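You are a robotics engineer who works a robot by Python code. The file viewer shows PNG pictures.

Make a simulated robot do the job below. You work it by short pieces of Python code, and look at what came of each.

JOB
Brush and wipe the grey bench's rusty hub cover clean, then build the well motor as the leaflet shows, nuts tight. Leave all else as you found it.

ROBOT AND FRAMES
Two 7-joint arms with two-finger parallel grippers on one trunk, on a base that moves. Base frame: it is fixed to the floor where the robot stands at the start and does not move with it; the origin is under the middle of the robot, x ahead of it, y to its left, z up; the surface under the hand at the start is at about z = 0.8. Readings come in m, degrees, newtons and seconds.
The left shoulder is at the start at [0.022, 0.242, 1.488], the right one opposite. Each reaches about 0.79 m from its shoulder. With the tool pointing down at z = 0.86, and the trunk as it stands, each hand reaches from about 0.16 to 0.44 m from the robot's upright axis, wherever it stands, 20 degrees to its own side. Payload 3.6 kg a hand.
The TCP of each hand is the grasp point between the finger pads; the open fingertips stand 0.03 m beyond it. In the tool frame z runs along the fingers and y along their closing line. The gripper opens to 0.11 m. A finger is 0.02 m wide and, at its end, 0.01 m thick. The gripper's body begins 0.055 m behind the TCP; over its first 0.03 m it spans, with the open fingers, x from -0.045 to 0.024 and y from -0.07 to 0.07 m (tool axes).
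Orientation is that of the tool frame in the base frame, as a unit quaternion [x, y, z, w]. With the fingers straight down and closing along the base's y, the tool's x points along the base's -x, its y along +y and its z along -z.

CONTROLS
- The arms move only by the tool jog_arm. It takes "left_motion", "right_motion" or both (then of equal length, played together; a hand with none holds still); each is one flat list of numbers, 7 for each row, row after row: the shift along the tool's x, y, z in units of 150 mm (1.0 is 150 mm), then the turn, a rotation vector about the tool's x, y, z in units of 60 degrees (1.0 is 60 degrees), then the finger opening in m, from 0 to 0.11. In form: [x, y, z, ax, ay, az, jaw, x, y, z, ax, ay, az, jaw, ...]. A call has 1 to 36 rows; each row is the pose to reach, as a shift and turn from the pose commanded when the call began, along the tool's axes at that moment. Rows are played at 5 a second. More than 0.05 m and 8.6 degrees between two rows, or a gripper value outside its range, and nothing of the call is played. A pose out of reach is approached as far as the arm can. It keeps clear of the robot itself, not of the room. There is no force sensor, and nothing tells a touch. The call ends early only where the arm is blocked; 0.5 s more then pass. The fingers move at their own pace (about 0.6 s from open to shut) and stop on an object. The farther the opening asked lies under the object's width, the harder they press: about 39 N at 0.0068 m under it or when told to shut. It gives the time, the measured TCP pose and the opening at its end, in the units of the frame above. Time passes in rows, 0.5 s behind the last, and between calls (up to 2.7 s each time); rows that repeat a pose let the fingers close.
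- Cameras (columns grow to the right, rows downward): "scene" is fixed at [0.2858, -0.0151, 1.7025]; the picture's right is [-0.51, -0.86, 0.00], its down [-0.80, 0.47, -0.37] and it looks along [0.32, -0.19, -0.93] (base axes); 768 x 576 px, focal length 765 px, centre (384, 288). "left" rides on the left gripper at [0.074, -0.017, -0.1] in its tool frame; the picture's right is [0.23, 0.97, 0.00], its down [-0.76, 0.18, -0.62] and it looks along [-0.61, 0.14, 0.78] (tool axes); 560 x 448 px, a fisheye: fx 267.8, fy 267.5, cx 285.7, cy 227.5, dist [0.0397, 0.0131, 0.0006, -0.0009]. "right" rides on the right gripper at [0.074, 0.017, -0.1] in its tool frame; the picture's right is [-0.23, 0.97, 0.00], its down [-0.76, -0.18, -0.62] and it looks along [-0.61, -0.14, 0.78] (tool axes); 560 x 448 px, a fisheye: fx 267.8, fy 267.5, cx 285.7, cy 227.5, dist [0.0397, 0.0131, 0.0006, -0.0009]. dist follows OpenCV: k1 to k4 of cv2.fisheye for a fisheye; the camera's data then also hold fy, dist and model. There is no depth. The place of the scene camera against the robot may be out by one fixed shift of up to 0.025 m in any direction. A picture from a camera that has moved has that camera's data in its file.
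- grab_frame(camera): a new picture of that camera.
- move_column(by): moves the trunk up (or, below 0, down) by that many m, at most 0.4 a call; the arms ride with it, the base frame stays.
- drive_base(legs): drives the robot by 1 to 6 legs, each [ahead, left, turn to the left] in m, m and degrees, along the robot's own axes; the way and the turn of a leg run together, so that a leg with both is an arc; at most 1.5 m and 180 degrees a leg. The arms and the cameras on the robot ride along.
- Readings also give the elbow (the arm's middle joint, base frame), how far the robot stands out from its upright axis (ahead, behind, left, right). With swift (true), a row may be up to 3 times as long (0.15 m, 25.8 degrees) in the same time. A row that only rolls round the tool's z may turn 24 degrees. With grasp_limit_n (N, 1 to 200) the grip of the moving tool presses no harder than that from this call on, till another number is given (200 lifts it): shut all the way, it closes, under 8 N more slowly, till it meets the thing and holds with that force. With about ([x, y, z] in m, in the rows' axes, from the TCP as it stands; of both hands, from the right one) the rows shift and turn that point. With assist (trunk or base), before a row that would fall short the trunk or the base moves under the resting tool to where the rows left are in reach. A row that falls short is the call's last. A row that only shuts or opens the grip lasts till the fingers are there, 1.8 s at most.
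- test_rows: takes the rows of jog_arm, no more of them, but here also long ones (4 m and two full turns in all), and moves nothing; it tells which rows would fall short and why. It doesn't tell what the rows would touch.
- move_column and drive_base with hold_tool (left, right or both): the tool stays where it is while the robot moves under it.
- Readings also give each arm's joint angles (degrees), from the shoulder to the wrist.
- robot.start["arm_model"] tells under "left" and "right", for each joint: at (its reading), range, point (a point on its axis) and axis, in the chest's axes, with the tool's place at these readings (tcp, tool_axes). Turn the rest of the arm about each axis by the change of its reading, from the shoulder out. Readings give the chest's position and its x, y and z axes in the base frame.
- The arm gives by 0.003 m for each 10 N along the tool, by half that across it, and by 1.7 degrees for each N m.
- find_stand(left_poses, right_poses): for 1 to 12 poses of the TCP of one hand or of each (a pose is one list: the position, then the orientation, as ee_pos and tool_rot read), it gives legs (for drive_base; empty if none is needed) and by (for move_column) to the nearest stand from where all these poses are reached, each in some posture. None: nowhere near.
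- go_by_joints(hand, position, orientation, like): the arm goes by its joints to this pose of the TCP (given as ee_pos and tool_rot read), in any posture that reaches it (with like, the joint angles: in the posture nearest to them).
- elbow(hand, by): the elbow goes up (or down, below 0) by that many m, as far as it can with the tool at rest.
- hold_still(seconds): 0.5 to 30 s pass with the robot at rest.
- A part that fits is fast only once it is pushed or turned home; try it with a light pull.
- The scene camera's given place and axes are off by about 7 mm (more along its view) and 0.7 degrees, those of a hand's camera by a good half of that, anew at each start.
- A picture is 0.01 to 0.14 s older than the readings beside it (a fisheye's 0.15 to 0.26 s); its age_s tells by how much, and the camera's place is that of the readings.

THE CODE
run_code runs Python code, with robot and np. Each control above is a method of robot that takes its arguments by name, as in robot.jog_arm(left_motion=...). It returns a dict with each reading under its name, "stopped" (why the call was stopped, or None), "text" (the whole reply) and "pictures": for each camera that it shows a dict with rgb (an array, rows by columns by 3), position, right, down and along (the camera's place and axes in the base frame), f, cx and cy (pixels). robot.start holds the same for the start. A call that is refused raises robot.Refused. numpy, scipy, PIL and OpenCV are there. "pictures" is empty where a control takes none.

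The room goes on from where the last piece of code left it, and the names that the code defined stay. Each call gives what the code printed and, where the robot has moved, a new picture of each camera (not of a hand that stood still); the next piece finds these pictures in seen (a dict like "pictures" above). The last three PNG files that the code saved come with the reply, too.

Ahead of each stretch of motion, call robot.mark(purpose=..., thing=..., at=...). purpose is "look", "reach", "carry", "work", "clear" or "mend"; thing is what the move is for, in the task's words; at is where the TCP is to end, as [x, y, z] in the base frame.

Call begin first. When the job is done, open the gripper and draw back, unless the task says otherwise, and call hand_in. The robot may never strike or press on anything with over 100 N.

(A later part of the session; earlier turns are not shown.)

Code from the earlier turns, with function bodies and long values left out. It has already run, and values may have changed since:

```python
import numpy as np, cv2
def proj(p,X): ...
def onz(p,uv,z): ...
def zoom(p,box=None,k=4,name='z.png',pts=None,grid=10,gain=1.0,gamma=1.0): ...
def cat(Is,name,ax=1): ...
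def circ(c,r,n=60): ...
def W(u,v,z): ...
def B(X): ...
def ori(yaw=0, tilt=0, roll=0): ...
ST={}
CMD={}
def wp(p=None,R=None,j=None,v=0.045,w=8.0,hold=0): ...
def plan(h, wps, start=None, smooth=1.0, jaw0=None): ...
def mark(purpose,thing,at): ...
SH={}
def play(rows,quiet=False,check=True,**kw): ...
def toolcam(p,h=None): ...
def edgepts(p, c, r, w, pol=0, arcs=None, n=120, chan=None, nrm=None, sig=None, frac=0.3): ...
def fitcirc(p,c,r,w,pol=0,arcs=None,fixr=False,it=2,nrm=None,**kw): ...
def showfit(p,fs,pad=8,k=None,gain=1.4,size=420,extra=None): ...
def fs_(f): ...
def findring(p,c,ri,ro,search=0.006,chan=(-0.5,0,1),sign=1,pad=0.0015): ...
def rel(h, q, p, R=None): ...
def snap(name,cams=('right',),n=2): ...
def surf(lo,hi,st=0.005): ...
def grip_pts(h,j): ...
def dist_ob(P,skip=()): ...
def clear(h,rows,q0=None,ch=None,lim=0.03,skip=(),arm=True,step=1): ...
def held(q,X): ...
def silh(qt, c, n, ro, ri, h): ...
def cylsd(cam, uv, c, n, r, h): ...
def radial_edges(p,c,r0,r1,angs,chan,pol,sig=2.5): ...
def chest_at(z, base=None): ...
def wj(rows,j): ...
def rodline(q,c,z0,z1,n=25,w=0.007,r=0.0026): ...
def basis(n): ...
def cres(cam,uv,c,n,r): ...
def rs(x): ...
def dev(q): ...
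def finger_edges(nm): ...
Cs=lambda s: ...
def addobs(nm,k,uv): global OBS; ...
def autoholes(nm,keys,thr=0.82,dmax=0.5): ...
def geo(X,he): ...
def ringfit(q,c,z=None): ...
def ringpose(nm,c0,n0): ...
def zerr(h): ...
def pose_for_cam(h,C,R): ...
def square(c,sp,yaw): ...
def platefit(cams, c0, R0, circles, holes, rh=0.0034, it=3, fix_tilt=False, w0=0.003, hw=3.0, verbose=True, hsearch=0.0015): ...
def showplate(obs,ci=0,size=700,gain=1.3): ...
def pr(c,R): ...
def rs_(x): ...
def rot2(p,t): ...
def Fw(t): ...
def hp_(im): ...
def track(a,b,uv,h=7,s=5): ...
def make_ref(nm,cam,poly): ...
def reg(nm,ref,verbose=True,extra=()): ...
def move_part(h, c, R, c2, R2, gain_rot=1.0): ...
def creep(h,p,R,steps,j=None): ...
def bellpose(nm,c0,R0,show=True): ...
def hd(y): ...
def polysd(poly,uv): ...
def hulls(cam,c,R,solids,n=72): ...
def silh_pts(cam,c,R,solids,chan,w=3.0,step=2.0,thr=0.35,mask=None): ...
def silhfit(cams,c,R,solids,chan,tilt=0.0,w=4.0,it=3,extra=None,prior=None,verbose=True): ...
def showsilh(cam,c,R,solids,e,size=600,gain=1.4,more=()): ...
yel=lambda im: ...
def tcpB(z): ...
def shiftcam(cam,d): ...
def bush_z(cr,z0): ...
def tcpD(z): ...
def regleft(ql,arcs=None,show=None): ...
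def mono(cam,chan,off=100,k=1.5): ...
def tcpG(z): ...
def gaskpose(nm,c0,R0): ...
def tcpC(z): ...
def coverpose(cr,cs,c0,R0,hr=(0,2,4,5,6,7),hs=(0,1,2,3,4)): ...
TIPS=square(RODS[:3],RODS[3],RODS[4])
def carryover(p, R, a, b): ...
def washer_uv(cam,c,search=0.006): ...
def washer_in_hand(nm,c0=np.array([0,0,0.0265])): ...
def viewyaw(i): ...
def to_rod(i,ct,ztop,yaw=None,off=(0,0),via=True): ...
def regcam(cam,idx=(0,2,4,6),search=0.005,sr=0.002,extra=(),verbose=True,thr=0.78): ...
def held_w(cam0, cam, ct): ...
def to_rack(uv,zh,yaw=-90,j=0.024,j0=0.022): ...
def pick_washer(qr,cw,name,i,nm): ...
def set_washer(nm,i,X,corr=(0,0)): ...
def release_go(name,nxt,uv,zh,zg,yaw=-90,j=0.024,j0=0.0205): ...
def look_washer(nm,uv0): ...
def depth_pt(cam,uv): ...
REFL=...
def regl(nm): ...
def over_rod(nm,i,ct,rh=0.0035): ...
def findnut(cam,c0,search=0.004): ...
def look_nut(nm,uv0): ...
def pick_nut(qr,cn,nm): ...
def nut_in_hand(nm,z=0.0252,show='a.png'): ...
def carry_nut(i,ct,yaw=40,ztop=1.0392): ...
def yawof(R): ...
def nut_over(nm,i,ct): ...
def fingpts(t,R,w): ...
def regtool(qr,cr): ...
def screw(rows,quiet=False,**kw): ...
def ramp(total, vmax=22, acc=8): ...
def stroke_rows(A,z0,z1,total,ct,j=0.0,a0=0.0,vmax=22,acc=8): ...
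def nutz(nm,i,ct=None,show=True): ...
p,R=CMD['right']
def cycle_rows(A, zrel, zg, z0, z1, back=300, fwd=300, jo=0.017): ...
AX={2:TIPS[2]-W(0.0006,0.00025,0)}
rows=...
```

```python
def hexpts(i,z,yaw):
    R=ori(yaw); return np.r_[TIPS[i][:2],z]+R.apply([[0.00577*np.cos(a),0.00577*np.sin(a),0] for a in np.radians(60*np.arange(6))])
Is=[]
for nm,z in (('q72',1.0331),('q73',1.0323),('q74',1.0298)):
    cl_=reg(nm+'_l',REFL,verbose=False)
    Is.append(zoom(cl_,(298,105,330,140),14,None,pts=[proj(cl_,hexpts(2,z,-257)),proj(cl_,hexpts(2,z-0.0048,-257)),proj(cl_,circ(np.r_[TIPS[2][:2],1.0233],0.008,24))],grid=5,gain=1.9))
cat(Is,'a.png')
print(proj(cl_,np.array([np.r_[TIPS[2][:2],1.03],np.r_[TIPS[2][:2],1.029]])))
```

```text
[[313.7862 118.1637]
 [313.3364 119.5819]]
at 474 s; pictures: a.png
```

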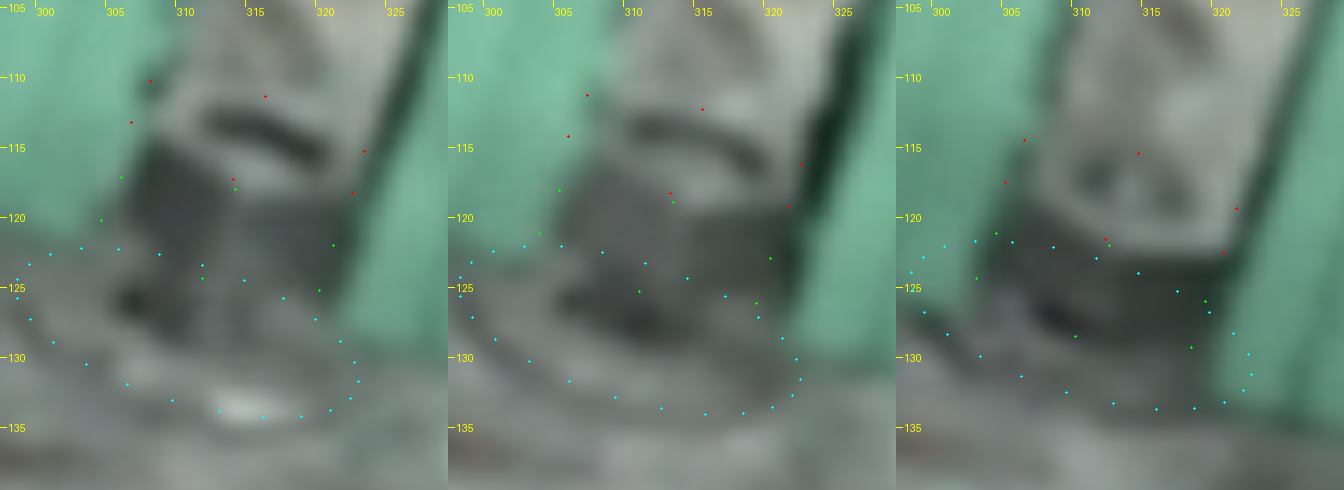

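```python
rows=cycle_rows(AX[2],None,1.0548,1.0548,1.0542); screw(rows,swift=True)
if ST['right_gripper_width']<0.0095:
    rows=cycle_rows(AX[2],None,1.0544,1.0544,1.0541,fwd=110); screw(rows,swift=True)
t,Rr,cr,cl=nutz('q75',2); print(yawof(CMD['right'][1]))
```

```text
right B [ 0.4072 -0.2339  1.0541] err mm [ 1.2  0.4 -0.1] deg [-0.04  0.16 -0.4 ] jaw 0.0092 J [101.8, -0.8, -76.0, 94.2, -134.4, 130.6, 151.6] elb [ 0.524 -0.486  1.174]
t 481.0 stopped None base [-0.0511, -0.48, 10.1] chest [0.0116, -0.4657, 1.1602] [-0.274, 0.489]
right B [ 0.4067 -0.2319  1.0543] err mm [0.7 2.5 0.2] deg [ 0.05  0.1  -0.19] jaw 0.0091 J [116.9, 0.8, -91.6, 94.1, -106.7, 105.9, -27.5] elb [ 0.517 -0.501  1.25 ]
t 486.6 stopped None base [-0.0511, -0.48, 10.1] chest [0.0104, -0.464, 1.162] [-0.274, 0.489]
q75 tcp-tip [-0.52 -0.06 22.47] tcp-cmd [0.08 0.39 0.46] tips z 1.0246
-66.99999999999982
at 487 s; pictures: scene, right, a.png
```

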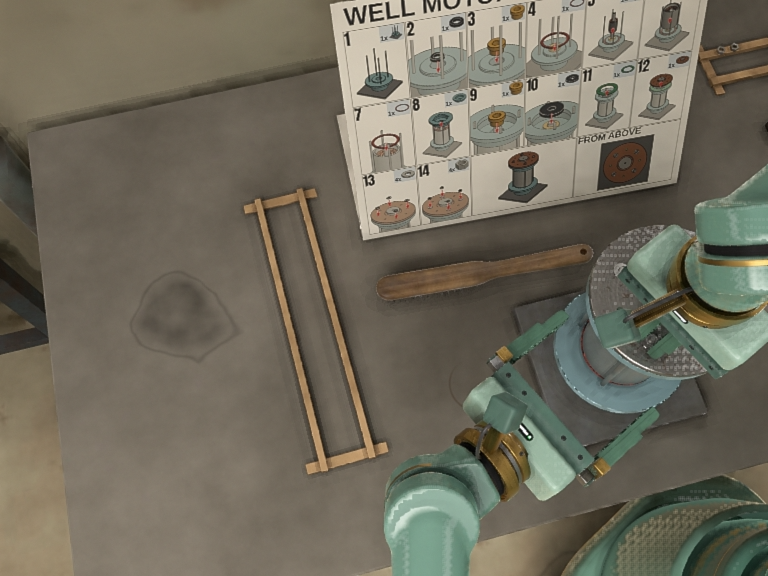

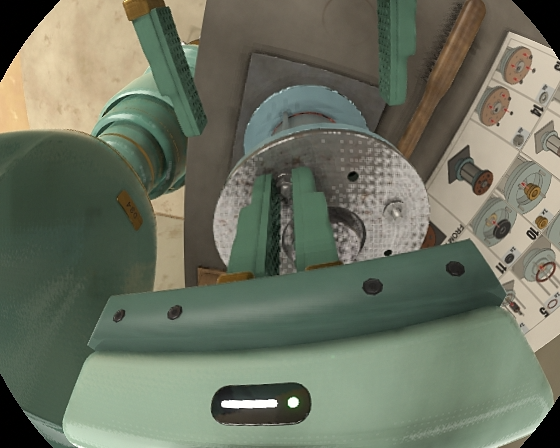

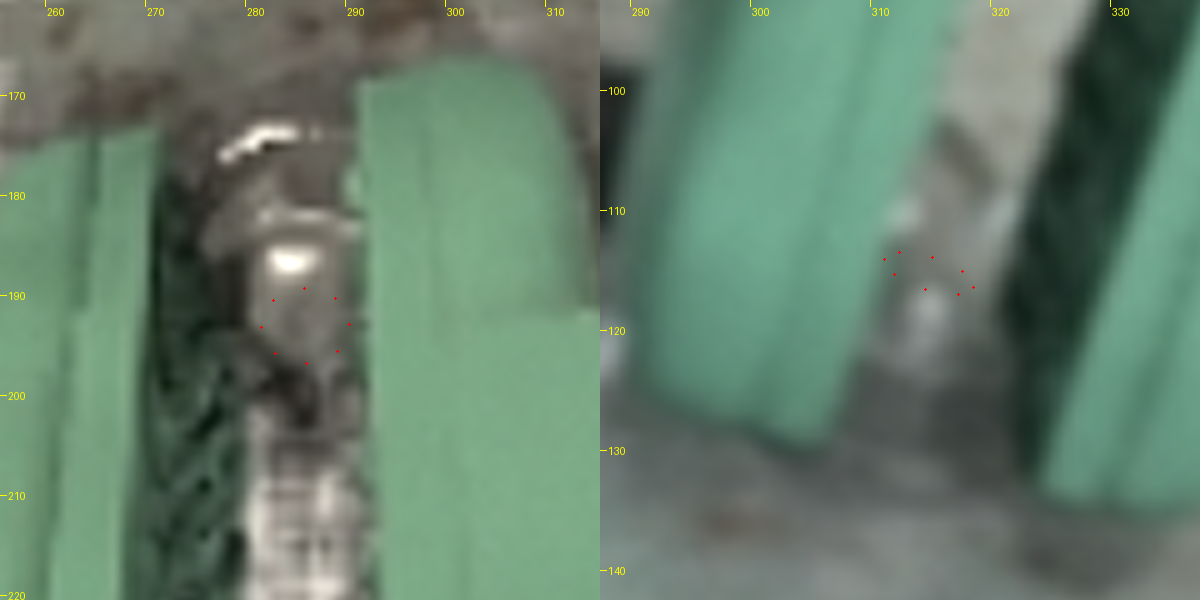

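```python
def turn(a,dz=0.0,vmax=20,acc=8,j=0.0,**kw):
    p,R=CMD['right']; r=ramp(a,vmax,acc); return screw([(p+[0,0,dz*x/a],x,j) for x in r],swift=True,**kw)
TOT={2:1610}
for a in (100,100):
    turn(a,-0.0001); TOT[2]+=a; print(TOT,ST['right_gripper_width'])
    if ST['right_gripper_width']>0.0095: break
t,Rr,cr,cl=nutz('q76',2); print(yawof(CMD['right'][1]))
```

```text
right B [ 0.4072 -0.2328  1.0539] err mm [ 1.2  1.6 -0.1] deg [ 0.2  -0.3  -0.44] jaw 0.0091 J [110.5, 0.6, -84.9, 94.3, -118.0, 115.7, 69.5] elb [ 0.529 -0.497  1.217]
t 488.3 stopped None base [-0.0511, -0.48, 10.1] chest [0.0108, -0.4642, 1.1616] [-0.274, 0.489]
{2: 1710} 0.0091
right B [ 0.4063 -0.2336  1.0541] err mm [0.3 0.8 0.2] deg [-0.09  0.07 -0.07] jaw 0.0092 J [100.7, -1.0, -75.6, 94.1, -136.2, 131.8, 160.4] elb [ 0.529 -0.487  1.172]
t 490.0 stopped None base [-0.0511, -0.48, 10.1] chest [0.0103, -0.4652, 1.1633] [-0.274, 0.489]
{2: 1810} 0.0092
q76 tcp-tip [ 0.27 -0.02 22.2 ] tcp-cmd [0.87 0.43 0.38] tips z 1.0243
93.00000000000023
at 490 s; pictures: scene, right, a.png
```

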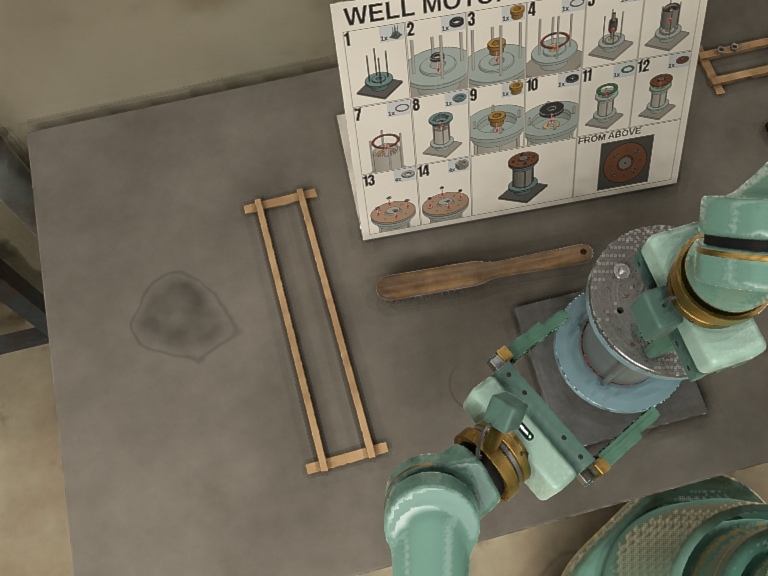

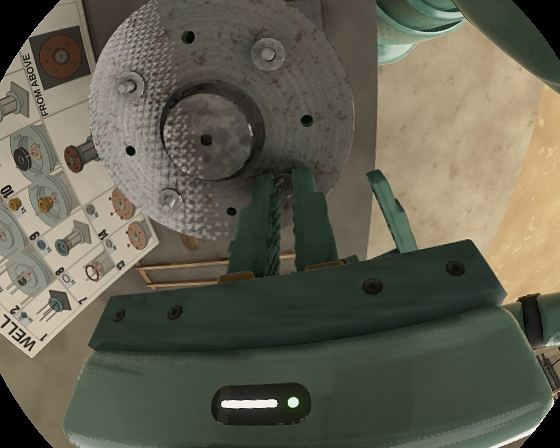

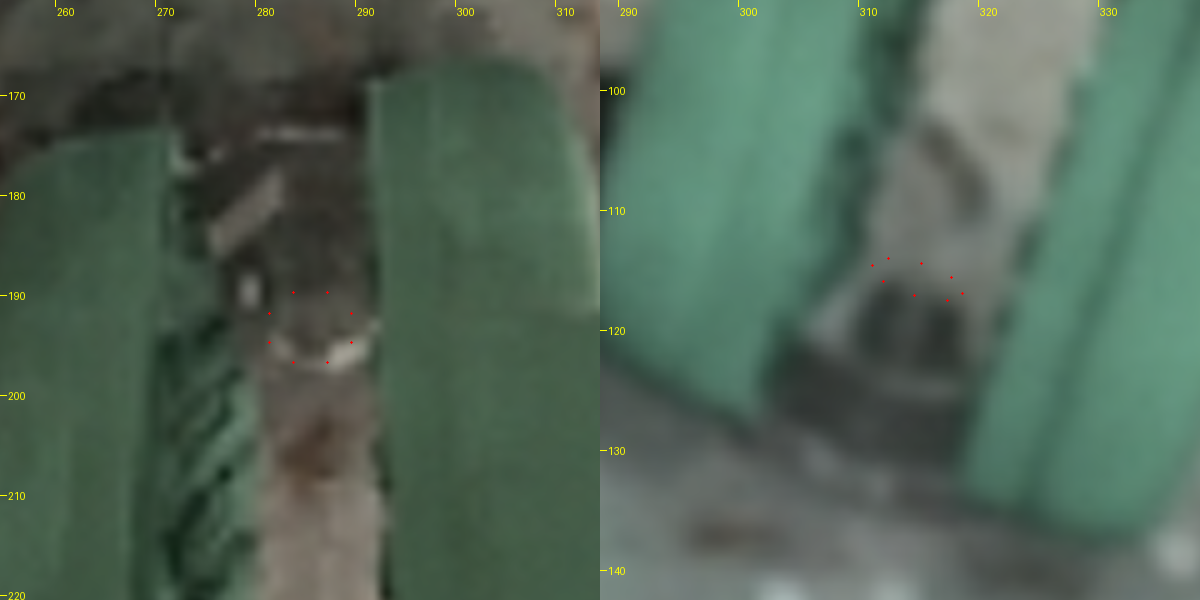

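```python
rows=cycle_rows(AX[2],None,1.0541,1.0541,1.054,back=180,fwd=80); screw(rows,swift=True); TOT[2]+=80; print(TOT)
if ST['right_gripper_width']<0.0095:
    turn(80); TOT[2]+=80; print(TOT)
t,Rr,cr,cl=nutz('q77',2); print(yawof(CMD['right'][1]))
```

```text
right B [ 0.4068 -0.2332  1.0544] err mm [0.8 1.2 0.4] deg [ 0.3   0.2  -0.09] jaw 0.0096 J [110.9, 0.7, -84.8, 94.2, -117.0, 115.5, 69.2] elb [ 0.528 -0.496  1.217]
t 494.4 stopped None base [-0.0511, -0.48, 10.1] chest [0.0123, -0.4652, 1.157] [-0.274, 0.489]
{2: 1890}
q77 tcp-tip [-1.3  -0.32 22.7 ] tcp-cmd [-0.7   0.13  0.79] tips z 1.0248
-166.9999999999998
at 494 s; pictures: scene, right, a.png
```

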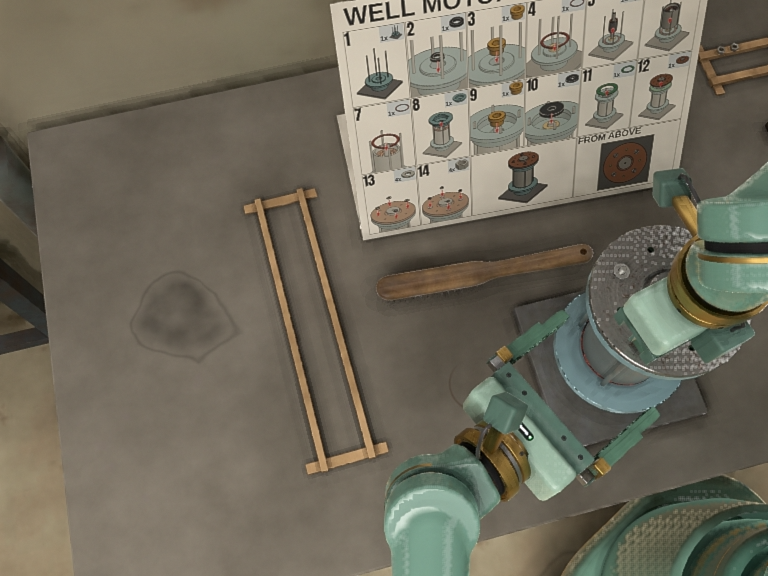

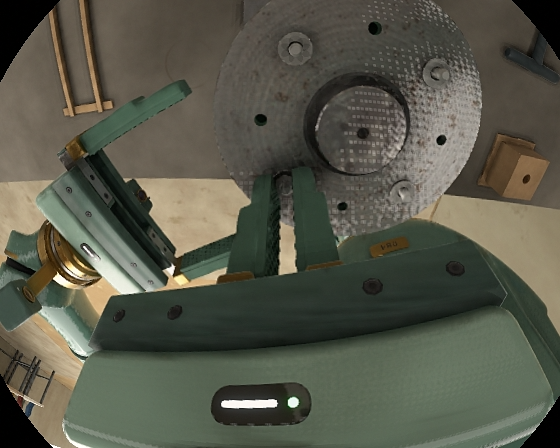

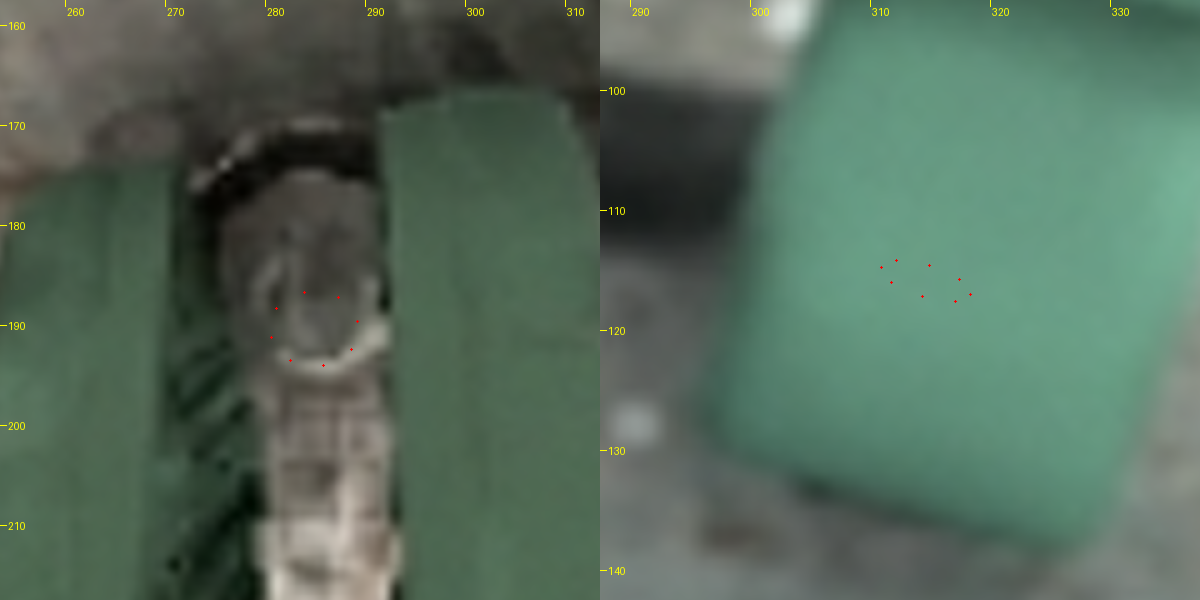

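```python
turn(20,0,vmax=8,acc=5,grasp_limit_n=200); TOT[2]+=20
t,Rr,cr,cl=nutz('q78',2,show=False)
Is=[]
for nm in ('q76','q77','q78'):
    tc=toolcam(nm+'_r'); Is.append(zoom(tc,(268,165,302,205),14,None,grid=5,gain=1.7))
cat(Is,'a.png')
```

```text
right B [ 0.4069 -0.2329  1.0544] err mm [0.8 1.5 0.4] deg [0.11 0.12 0.16] jaw 0.0092 J [109.6, 0.4, -83.5, 94.1, -119.4, 117.8, 87.9] elb [ 0.526 -0.493  1.209]
t 495.6 stopped None base [-0.0511, -0.48, 10.1] chest [0.0123, -0.4651, 1.157] [-0.274, 0.489]
q78 tcp-tip [-1.27  0.41 22.4 ] tcp-cmd [-0.67  0.86  0.48] tips z 1.0245
at 496 s; pictures: scene, right, a.png
```

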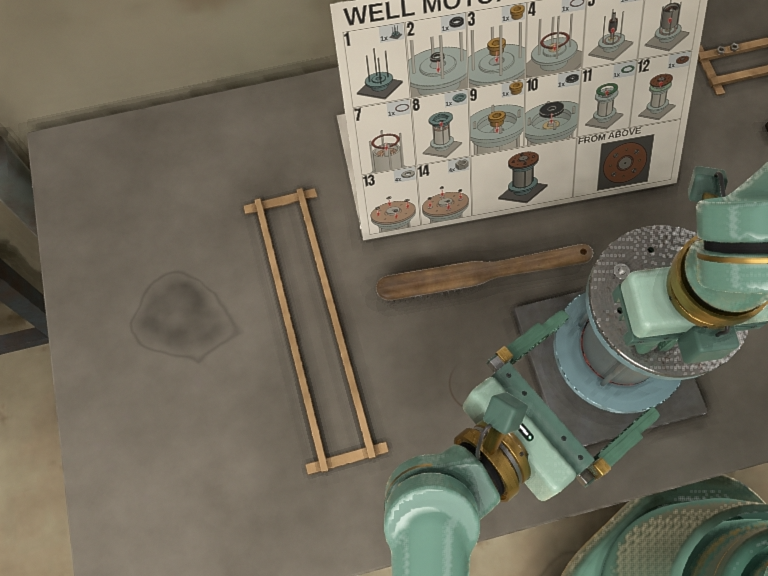

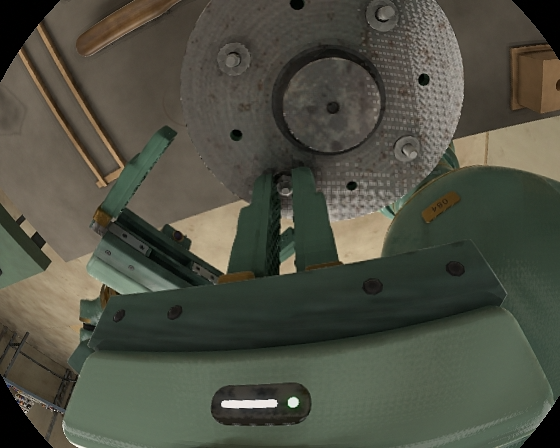

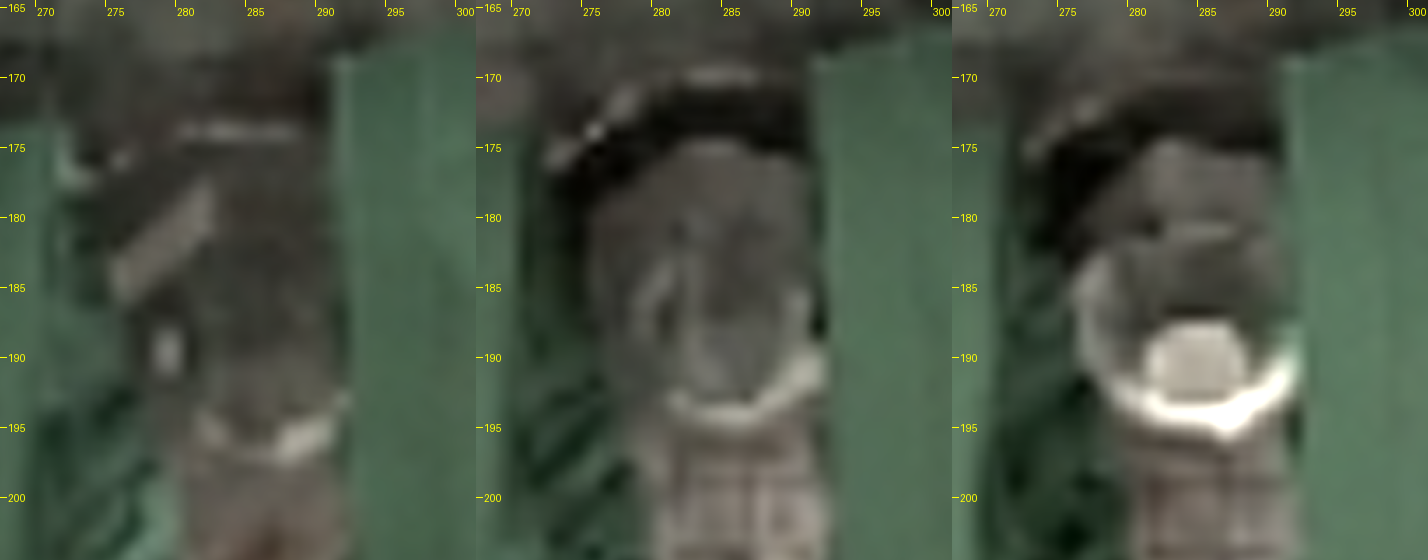

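```python
turn(22,0,vmax=8,acc=5); TOT[2]+=22
t,Rr,cr,cl=nutz('q79',2,show=False)
Is=[]
for nm in ('q77','q78','q79'):
    tc=toolcam(nm+'_r'); Is.append(zoom(tc,(268,165,302,205),14,None,grid=5,gain=1.7))
cat(Is,'a.png')
```

```text
right B [ 0.4061 -0.2333  1.0535] err mm [ 0.1  1.1 -0.5] deg [0.   0.   0.08] jaw 0.0101 J [106.8, 0.1, -81.1, 94.0, -124.4, 121.8, 108.0] elb [ 0.527 -0.491  1.195]
t 496.7 stopped None base [-0.0511, -0.48, 10.1] chest [0.0115, -0.4648, 1.1604] [-0.274, 0.489]
q79 tcp-tip [-0.26  0.55 22.56] tcp-cmd [0.34 1.   0.64] tips z 1.0246
at 497 s; pictures: scene, right, a.png
```

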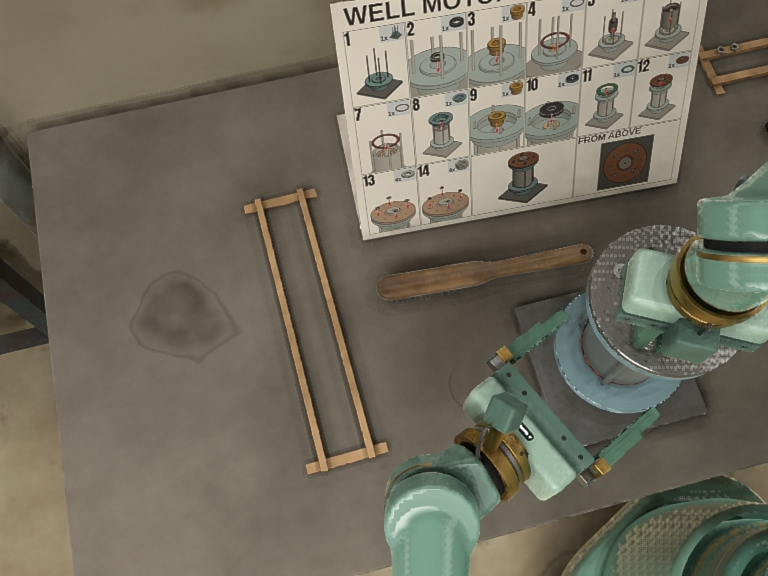

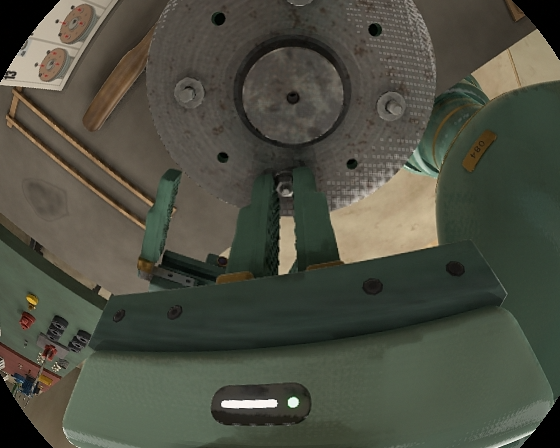

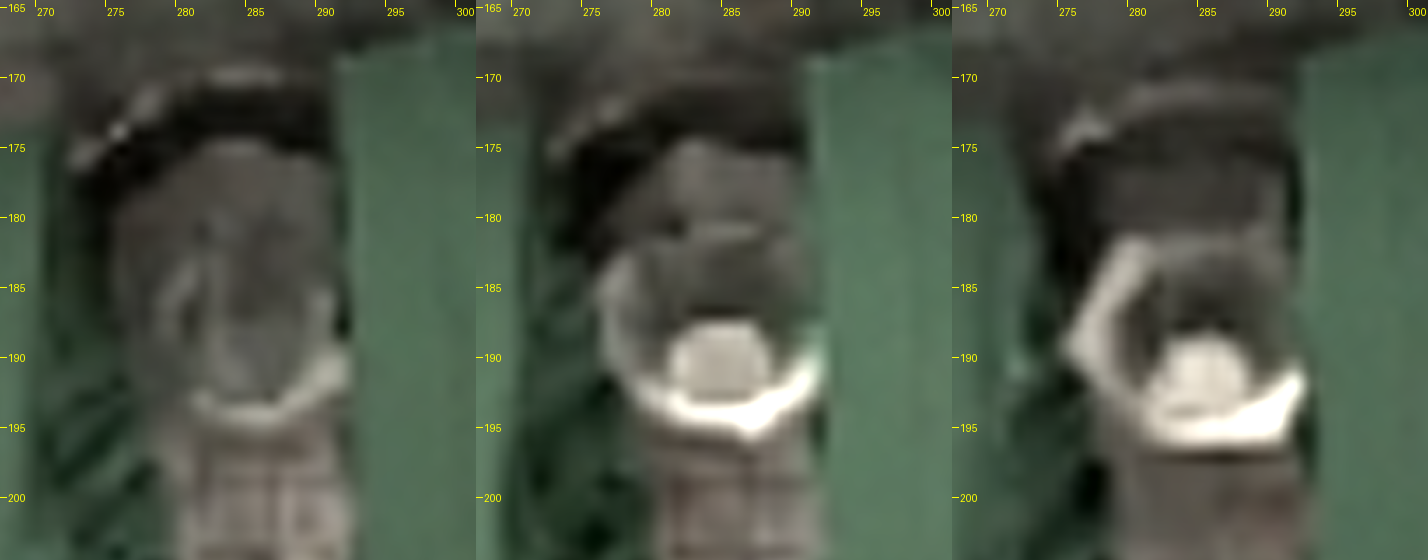

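```python
def to_rack2(uv,zh,yaw,y0,j=0.019,j0=0.017):
    p,R0=CMD['right']; b=B(p); R=ori(yaw); Ry=lambda s: ori(y0+(yaw-y0)*s); hov=W(uv[0],uv[1],zh)
    rows=plan('right',[wp(W(b[0],b[1],1.078),v=0.016),wp(W(b[0]+0.045,b[1]-0.10,1.095),Ry(0.3)),wp(W(0.665,min(-0.58,uv[1]+0.05),0.985),Ry(0.8)),wp(hov+W(-0.015,0,0.04),R),wp(hov+[0,0,0.014],v=0.025),wp(hov+[0,0,0.002],v=0.011),wp(hov,v=0.002,hold=2)])
    return [(a,b_,j0 if i<3 else j) for i,(a,b_,c) in enumerate(rows)]
print(yawof(CMD['right'][1]))
for uv,yaws in (((0.783,-0.774),(-67,-127)),((0.825,-0.578),(-54,-114)),((0.825,-0.598),(-69,-129,-9))):
    for y in yaws:
        rows=to_rack2(uv,0.849,y,-209); print(uv,y,len(rows),end=' '); clear('right',rows[4:],lim=0.04)
```

```text
151.00000000000023
(0.783, -0.774) -67 26 rows 22 ikerr 0.0001 q [  98.   66. -113.   61. -101.   81. -118.] elbow [ 0.52 -0.83  1.14] [(19.0, 'fing', 'table', 20), (24.5, 'fing', 'shaft', 0), (28.5, 'fing', 'rod3', 0), (35.5, 'fing', 'stator', 0), (38.5, 'fing', 'rod1', 2)]
(0.783, -0.774) -127 24 rows 20 ikerr 0.0001 q [  94.   67. -106.   61. -105.   83.  -58.] elbow [ 0.52 -0.83  1.13] [(19.0, 'fing', 'table', 18), (31.6, 'fing', 'shaft', 0), (34.7, 'fing', 'stator', 1), (35.3, 'fing', 'rod1', 0)]
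(0.825, -0.578) -54 27 rows 23 ikerr 0.0001 q [  94.   38. -108.   43. -102.   86. -121.] elbow [ 0.57 -0.69  1.12] [(19.0, 'fing', 'table', 21), (20.2, 'cam', 'leaflet', 16), (23.3, 'fing', 'shaft', 0), (26.5, 'fing', 'rod3', 0), (32.7, 'fing', 'stator', 4), (36.0, 'fing', 'rod1', 4), (38.7, 'fing', 'rod2', 0)]
(0.825, -0.578) -114 22 rows 18 ikerr 0.0001 q [  92.   38. -102.   43. -107.   88.  -62.] elbow [ 0.57 -0.69  1.12] [(19.0, 'fing', 'table', 16), (29.2, 'fing', 'shaft', 0), (30.0, 'cam', 'leaflet', 7), (31.7, 'fing', 'stator', 2), (34.0, 'fing', 'rod1', 1)]
(0.825, -0.598) -69 25 rows 21 ikerr 0.0001 q [  94.   41. -107.   44. -103.   86. -107.] elbow [ 0.57 -0.71  1.12] [(19.0, 'fing', 'table', 19), (24.5, 'fing', 'shaft', 0), (28.1, 'cam', 'leaflet', 12), (28.5, 'fing', 'rod3', 0), (33.6, 'fing', 'stator', 4), (34.6, 'fing', 'rod1', 3)]
(0.825, -0.598) -129 22 rows 18 ikerr 0.0001 q [  92.   41. -101.   45. -108.   88.  -48.] elbow [ 0.57 -0.71  1.11] [(19.0, 'fing', 'table', 16), (31.3, 'fing', 'stator', 1), (31.7, 'fing', 'shaft', 0), (34.7, 'fing', 'rod1', 0), (39.4, 'cam', 'leaflet', 6)]
(0.825, -0.598) -9 32 rows 28 ikerr 0.0001 q [  96.   40. -112.   45.  -99.   84. -167.] elbow [ 0.57 -0.7   1.13] [(19.0, 'fing', 'table', 26), (21.7, 'fing', 'shaft', 0), (26.5, 'fing', 'rod3', 0), (30.3, 'fing', 'rod2', 0), (30.4, 'fing', 'stator', 6), (38.5, 'fing', 'rod1', 5)]
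at 497 s; pictures: none, as the robot has not moved
```

```python
def leave_to(name,nxt,uv,yaw,y0):
    p,R=CMD['right']; mark('clear',name,np.r_[p[:2],1.078]); play({'right':[(p,R,0.017)]},quiet=True)
    rows=to_rack2(uv,0.849,yaw,y0); mark('reach',nxt,W(uv[0],uv[1],0.8392)); play({'right':rows})
leave_to('first nut','second nut',(0.783,-0.774),-67,-209)
qr,cn,a=look_nut('q80',(0.783,-0.774))
cl=reg('q80_l',REFL); zoom(cl,(295,105,335,140),20,'b.png',gain=1.8,grid=5)
zoom(SH['q80_s'],(590,220,760,380),5,'c.png')
```

```text
right B [ 0.783  -0.775   0.8502] err mm [-0.  -1.   1.2] deg [-0.05  0.15 -0.19] jaw 0.019 J [97.1, 66.5, -110.9, 61.2, -102.6, 81.9, -117.4] elb [ 0.513 -0.837  1.139]
t 502.6 stopped None base [-0.0511, -0.48, 10.1] chest [0.0116, -0.4653, 1.16] [-0.274, 0.489]
[-0.355  -0.7263  1.0568]
[ 0.7835 -0.7731  0.814 ] flat normal 20 0.89 0.93 hole c [ 783.54 -773.34  814.  ] r 3.30 n 60/60 rms 0.09
reg q80_l n 174 near 41 shift [ 0.24 -0.15  0.07] [0.06 0.04 0.02] mad 0.03 near res [ 0.01 -0.  ]
at 503 s; pictures: scene, right, a.png, b.png, c.png
```

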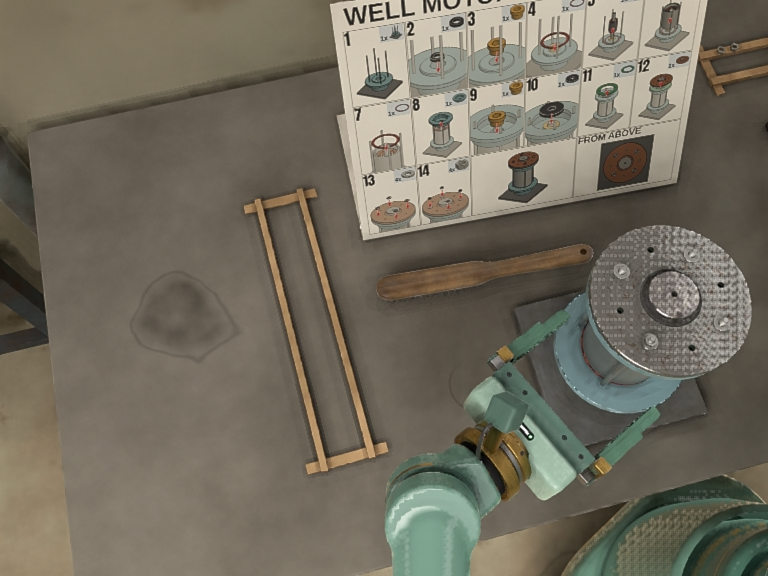

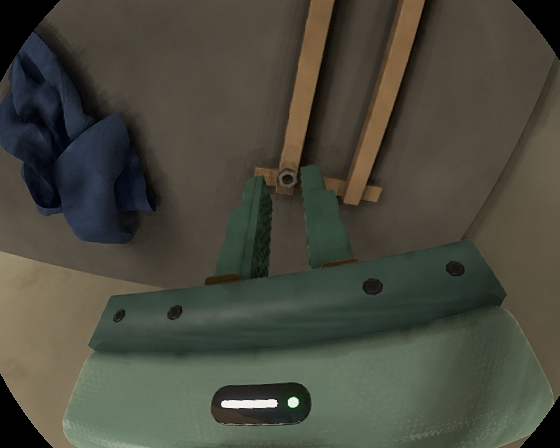

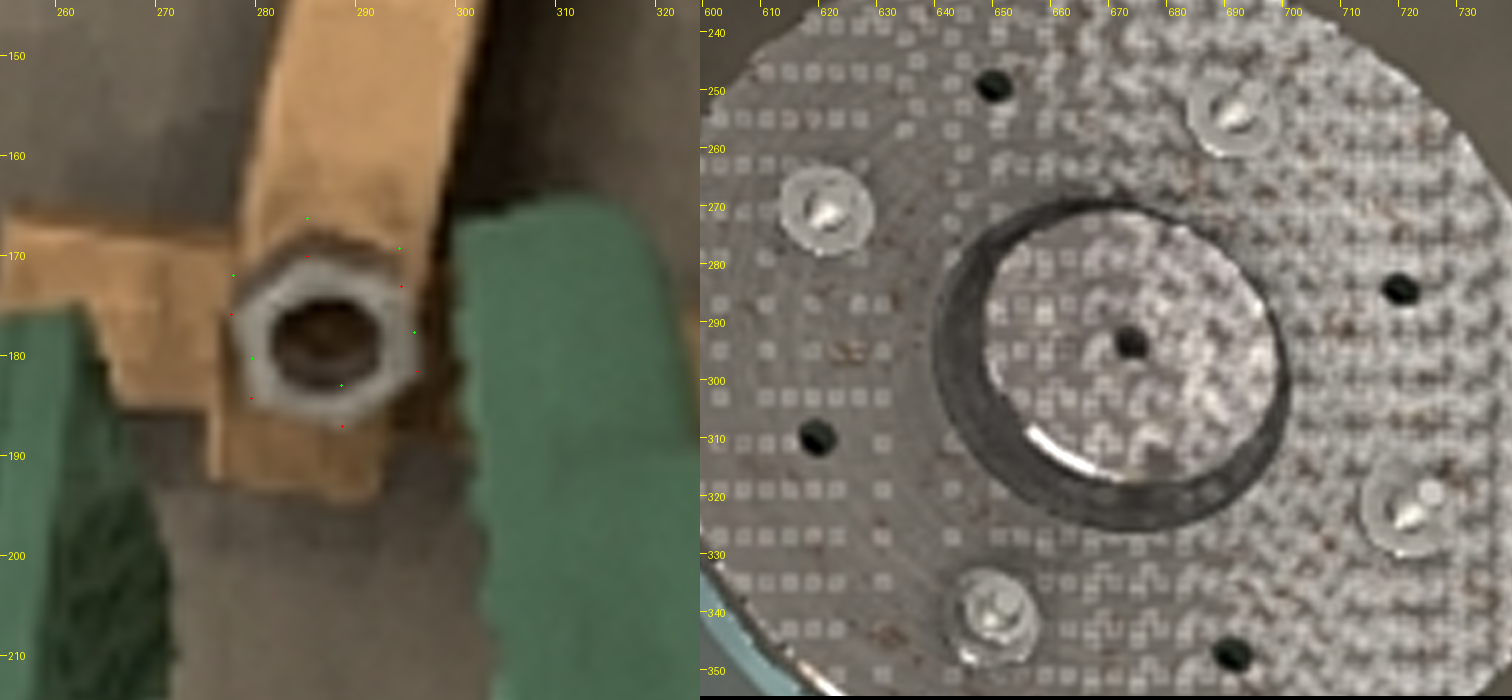

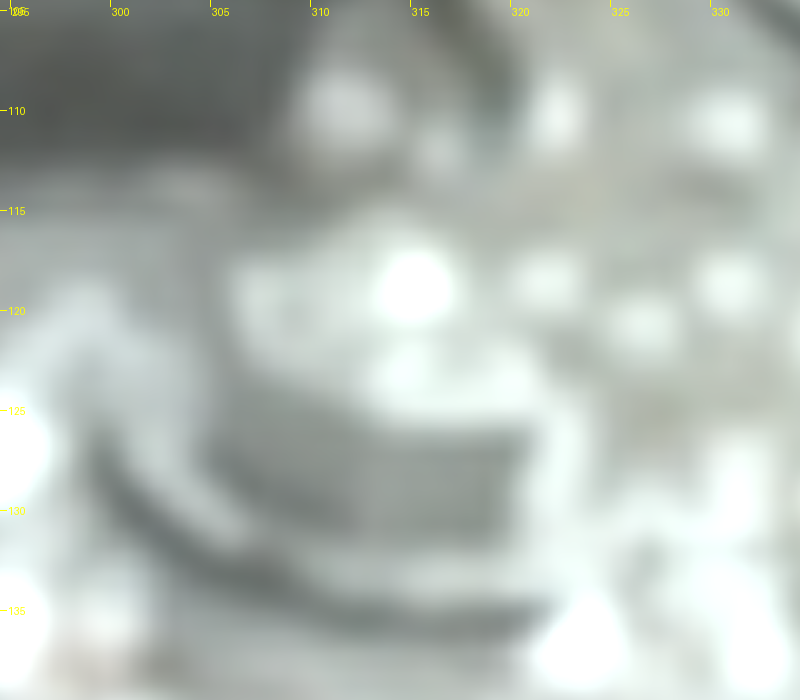

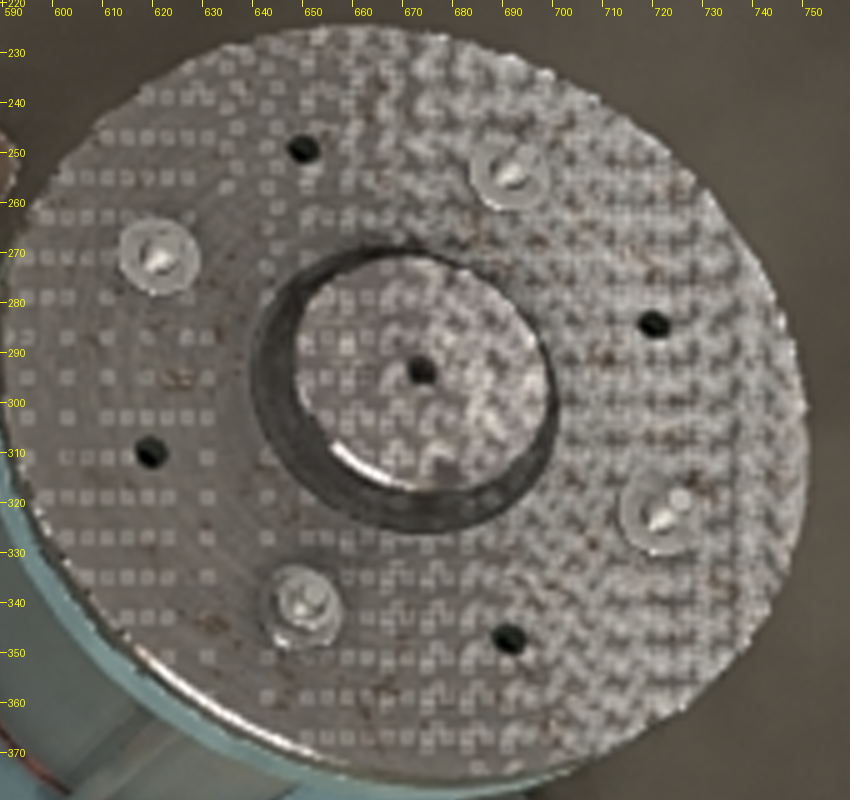

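```python
pc,R=pick_nut(qr,cn,'q81')
def show_inhand(nm,c):
    tc=toolcam(nm); hexp=c+np.array([[0.00577*np.cos(a),0.00577*np.sin(a),0] for a in np.radians(60*np.arange(6))])
    cat([zoom(tc,(265,170,305,210),16,None,gain=1.5,grid=5),zoom(tc,(265,170,305,210),16,None,pts=[proj(tc,hexp),proj(tc,circ(c,0.0032,20)),proj(tc,circ(c+[0,0,0.0048],0.003,20))],gain=1.5,grid=5)],'a.png')
show_inhand('q81_r',np.array([0,0.0002,0.0252]))
```

```text
right B [ 0.7819 -0.7723  0.8403] err mm [-1.9 -0.2  2.2] deg [-0.05  0.15 -0.27] jaw 0.0096 J [95.1, 65.4, -110.5, 59.7, -101.5, 80.3, -117.2] elb [ 0.519 -0.83   1.134]
t 504.8 stopped None base [-0.0511, -0.48, 10.1] chest [0.0115, -0.4652, 1.16] [-0.274, 0.489]
[-0.3194 -0.0201  0.5569]
at 505 s; pictures: scene, right, a.png
```

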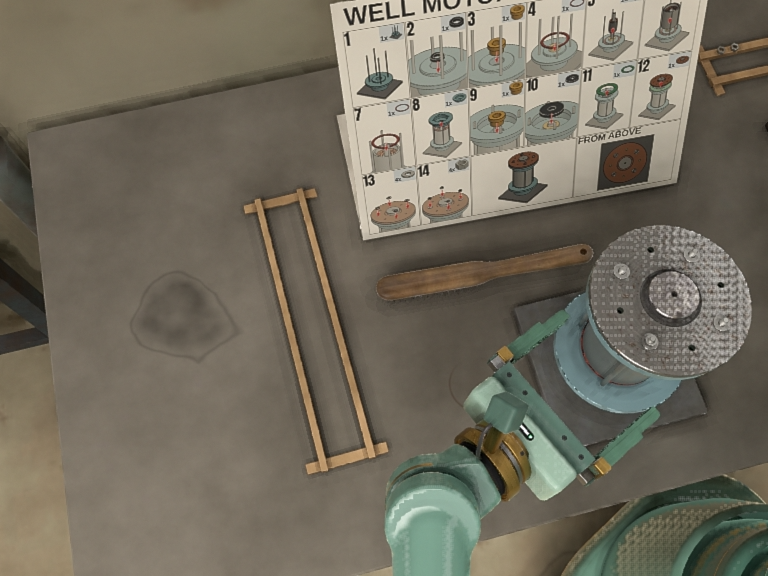

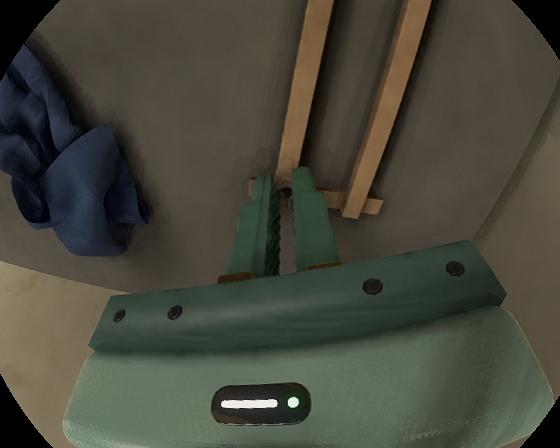

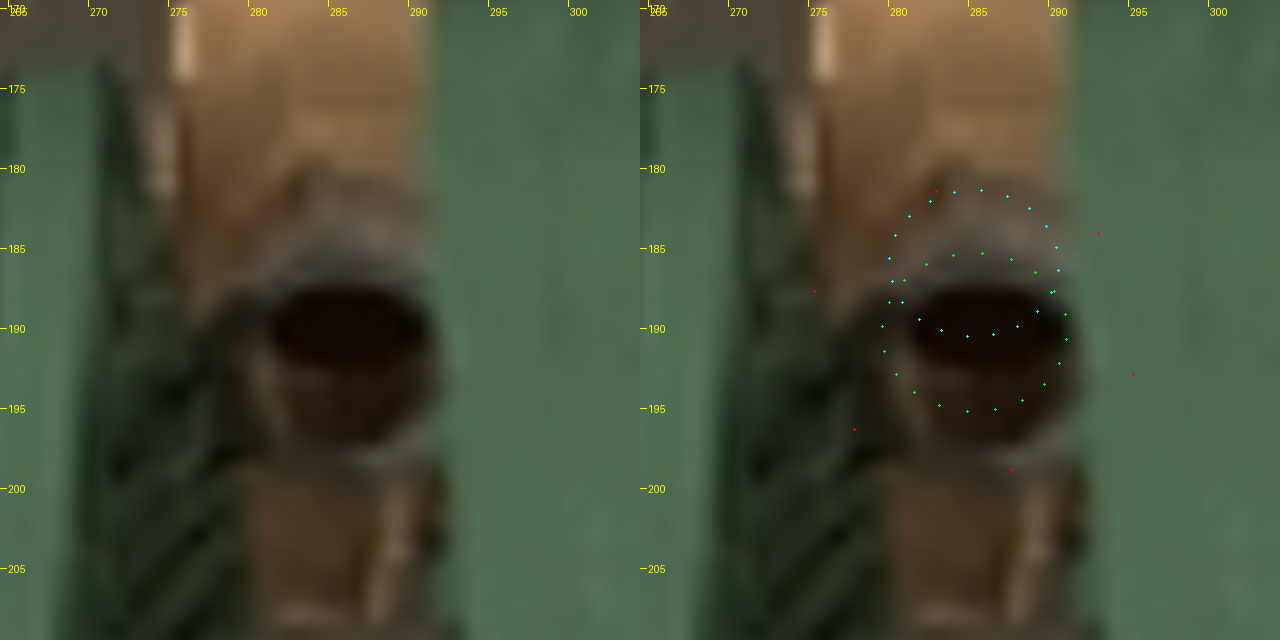

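```python
ctN=onz(toolcam('q81_r'),np.array([286.2,192.3]),0.0252); print(ctN*1000)
def carry_nut(i,ct,yaw=55,ztop=1.0385):
    pc,R=CMD['right']; rows=[(pc+[0,0,dz],R,0.0) for dz in (0.003,0.012)]
    keep=CMD['right']; CMD['right']=(pc+[0,0,0.012],R)
    y0=yawof(R); R2=ori(yaw); t=np.r_[TIPS[i][:2],ztop]-R2.apply(ct)-W(0.0006,0.0003,0); b=B(t); Ry=lambda s: ori(y0+(yaw-y0)*s)
    rows+=plan('right',[wp(pc+W(-0.008,-0.004,0.04),Ry(0.03),v=0.028),wp(W(0.665,min(-0.60,B(pc)[1]+0.04),0.985),Ry(0.35)),wp(W(b[0]+0.045,b[1]-0.10,1.095),Ry(0.8)),wp(t+W(0.006,-0.012,0.018),R2,v=0.035),wp(t+[0,0,0.009],v=0.014),wp(t+[0,0,0.002],v=0.007),wp(t,v=0.002,hold=2)])
    CMD['right']=keep; return rows
rows=carry_nut(1,ctN,yaw=55); print(len(rows)); q=clear('right',wj(rows[2:],0.012),lim=0.03)
```

```text
[-1.3539  0.3277 25.2   ]
25
rows 23 ikerr 0.0001 q [ 120.   18.  -95.  103. -104.  105. -158.] elbow [ 0.55 -0.59  1.26] [(3.9, 'fing', 'rod1', 21), (6.1, 'fing', 'shaft', 21), (11.7, 'fing', 'stator', 21)]
at 505 s; pictures: none, as the robot has not moved
```

```python
mark('carry','second nut',TIPS[1]+[0,0,0.026])
play({'right':rows})
X,cr,cl,cs=nut_over('q82',1,ctN); show_=cat([zoom(toolcam('q82_r'),(265,165,305,205),16,None,gain=1.6,grid=5),zoom(toolcam('q82_r'),(265,165,305,205),16,None,pts=[proj(toolcam('q82_r'),circ(ctN,0.0032,20))],gain=1.6,grid=5)],'b.png')
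print(ST["right joints allow a turn about the tool's z of"])
```

```text
right B [ 0.4783 -0.3066  1.062 ] err mm [ 0.9  0.5 -1.7] deg [-0.13  0.19 -0.1 ] jaw 0.0096 J [119.8, 17.5, -95.1, 103.0, -104.4, 105.4, -158.1] elb [ 0.551 -0.586  1.257]
t 509.9 stopped None base [-0.0511, -0.48, 10.1] chest [0.0107, -0.4651, 1.161] [-0.274, 0.489]
regcam [2, 4, 6] shift [ 0.92 -0.4   2.4 ] [-0.02  0.02  0.04] res [-0.01 -0.05  0.06 -0.   -0.04  0.04]
reg q82_l n 161 near 29 shift [ 0.13  0.04 -0.  ] [0.02 0.04 0.02] mad 0.03 near res [-0.03 -0.01]
nut top - tip [ 0.99 -0.77  7.27] dev [ 0.75  0.03 -1.5 ]
[360.0, -10.0]
at 510 s; pictures: scene, right, a.png, b.png
```

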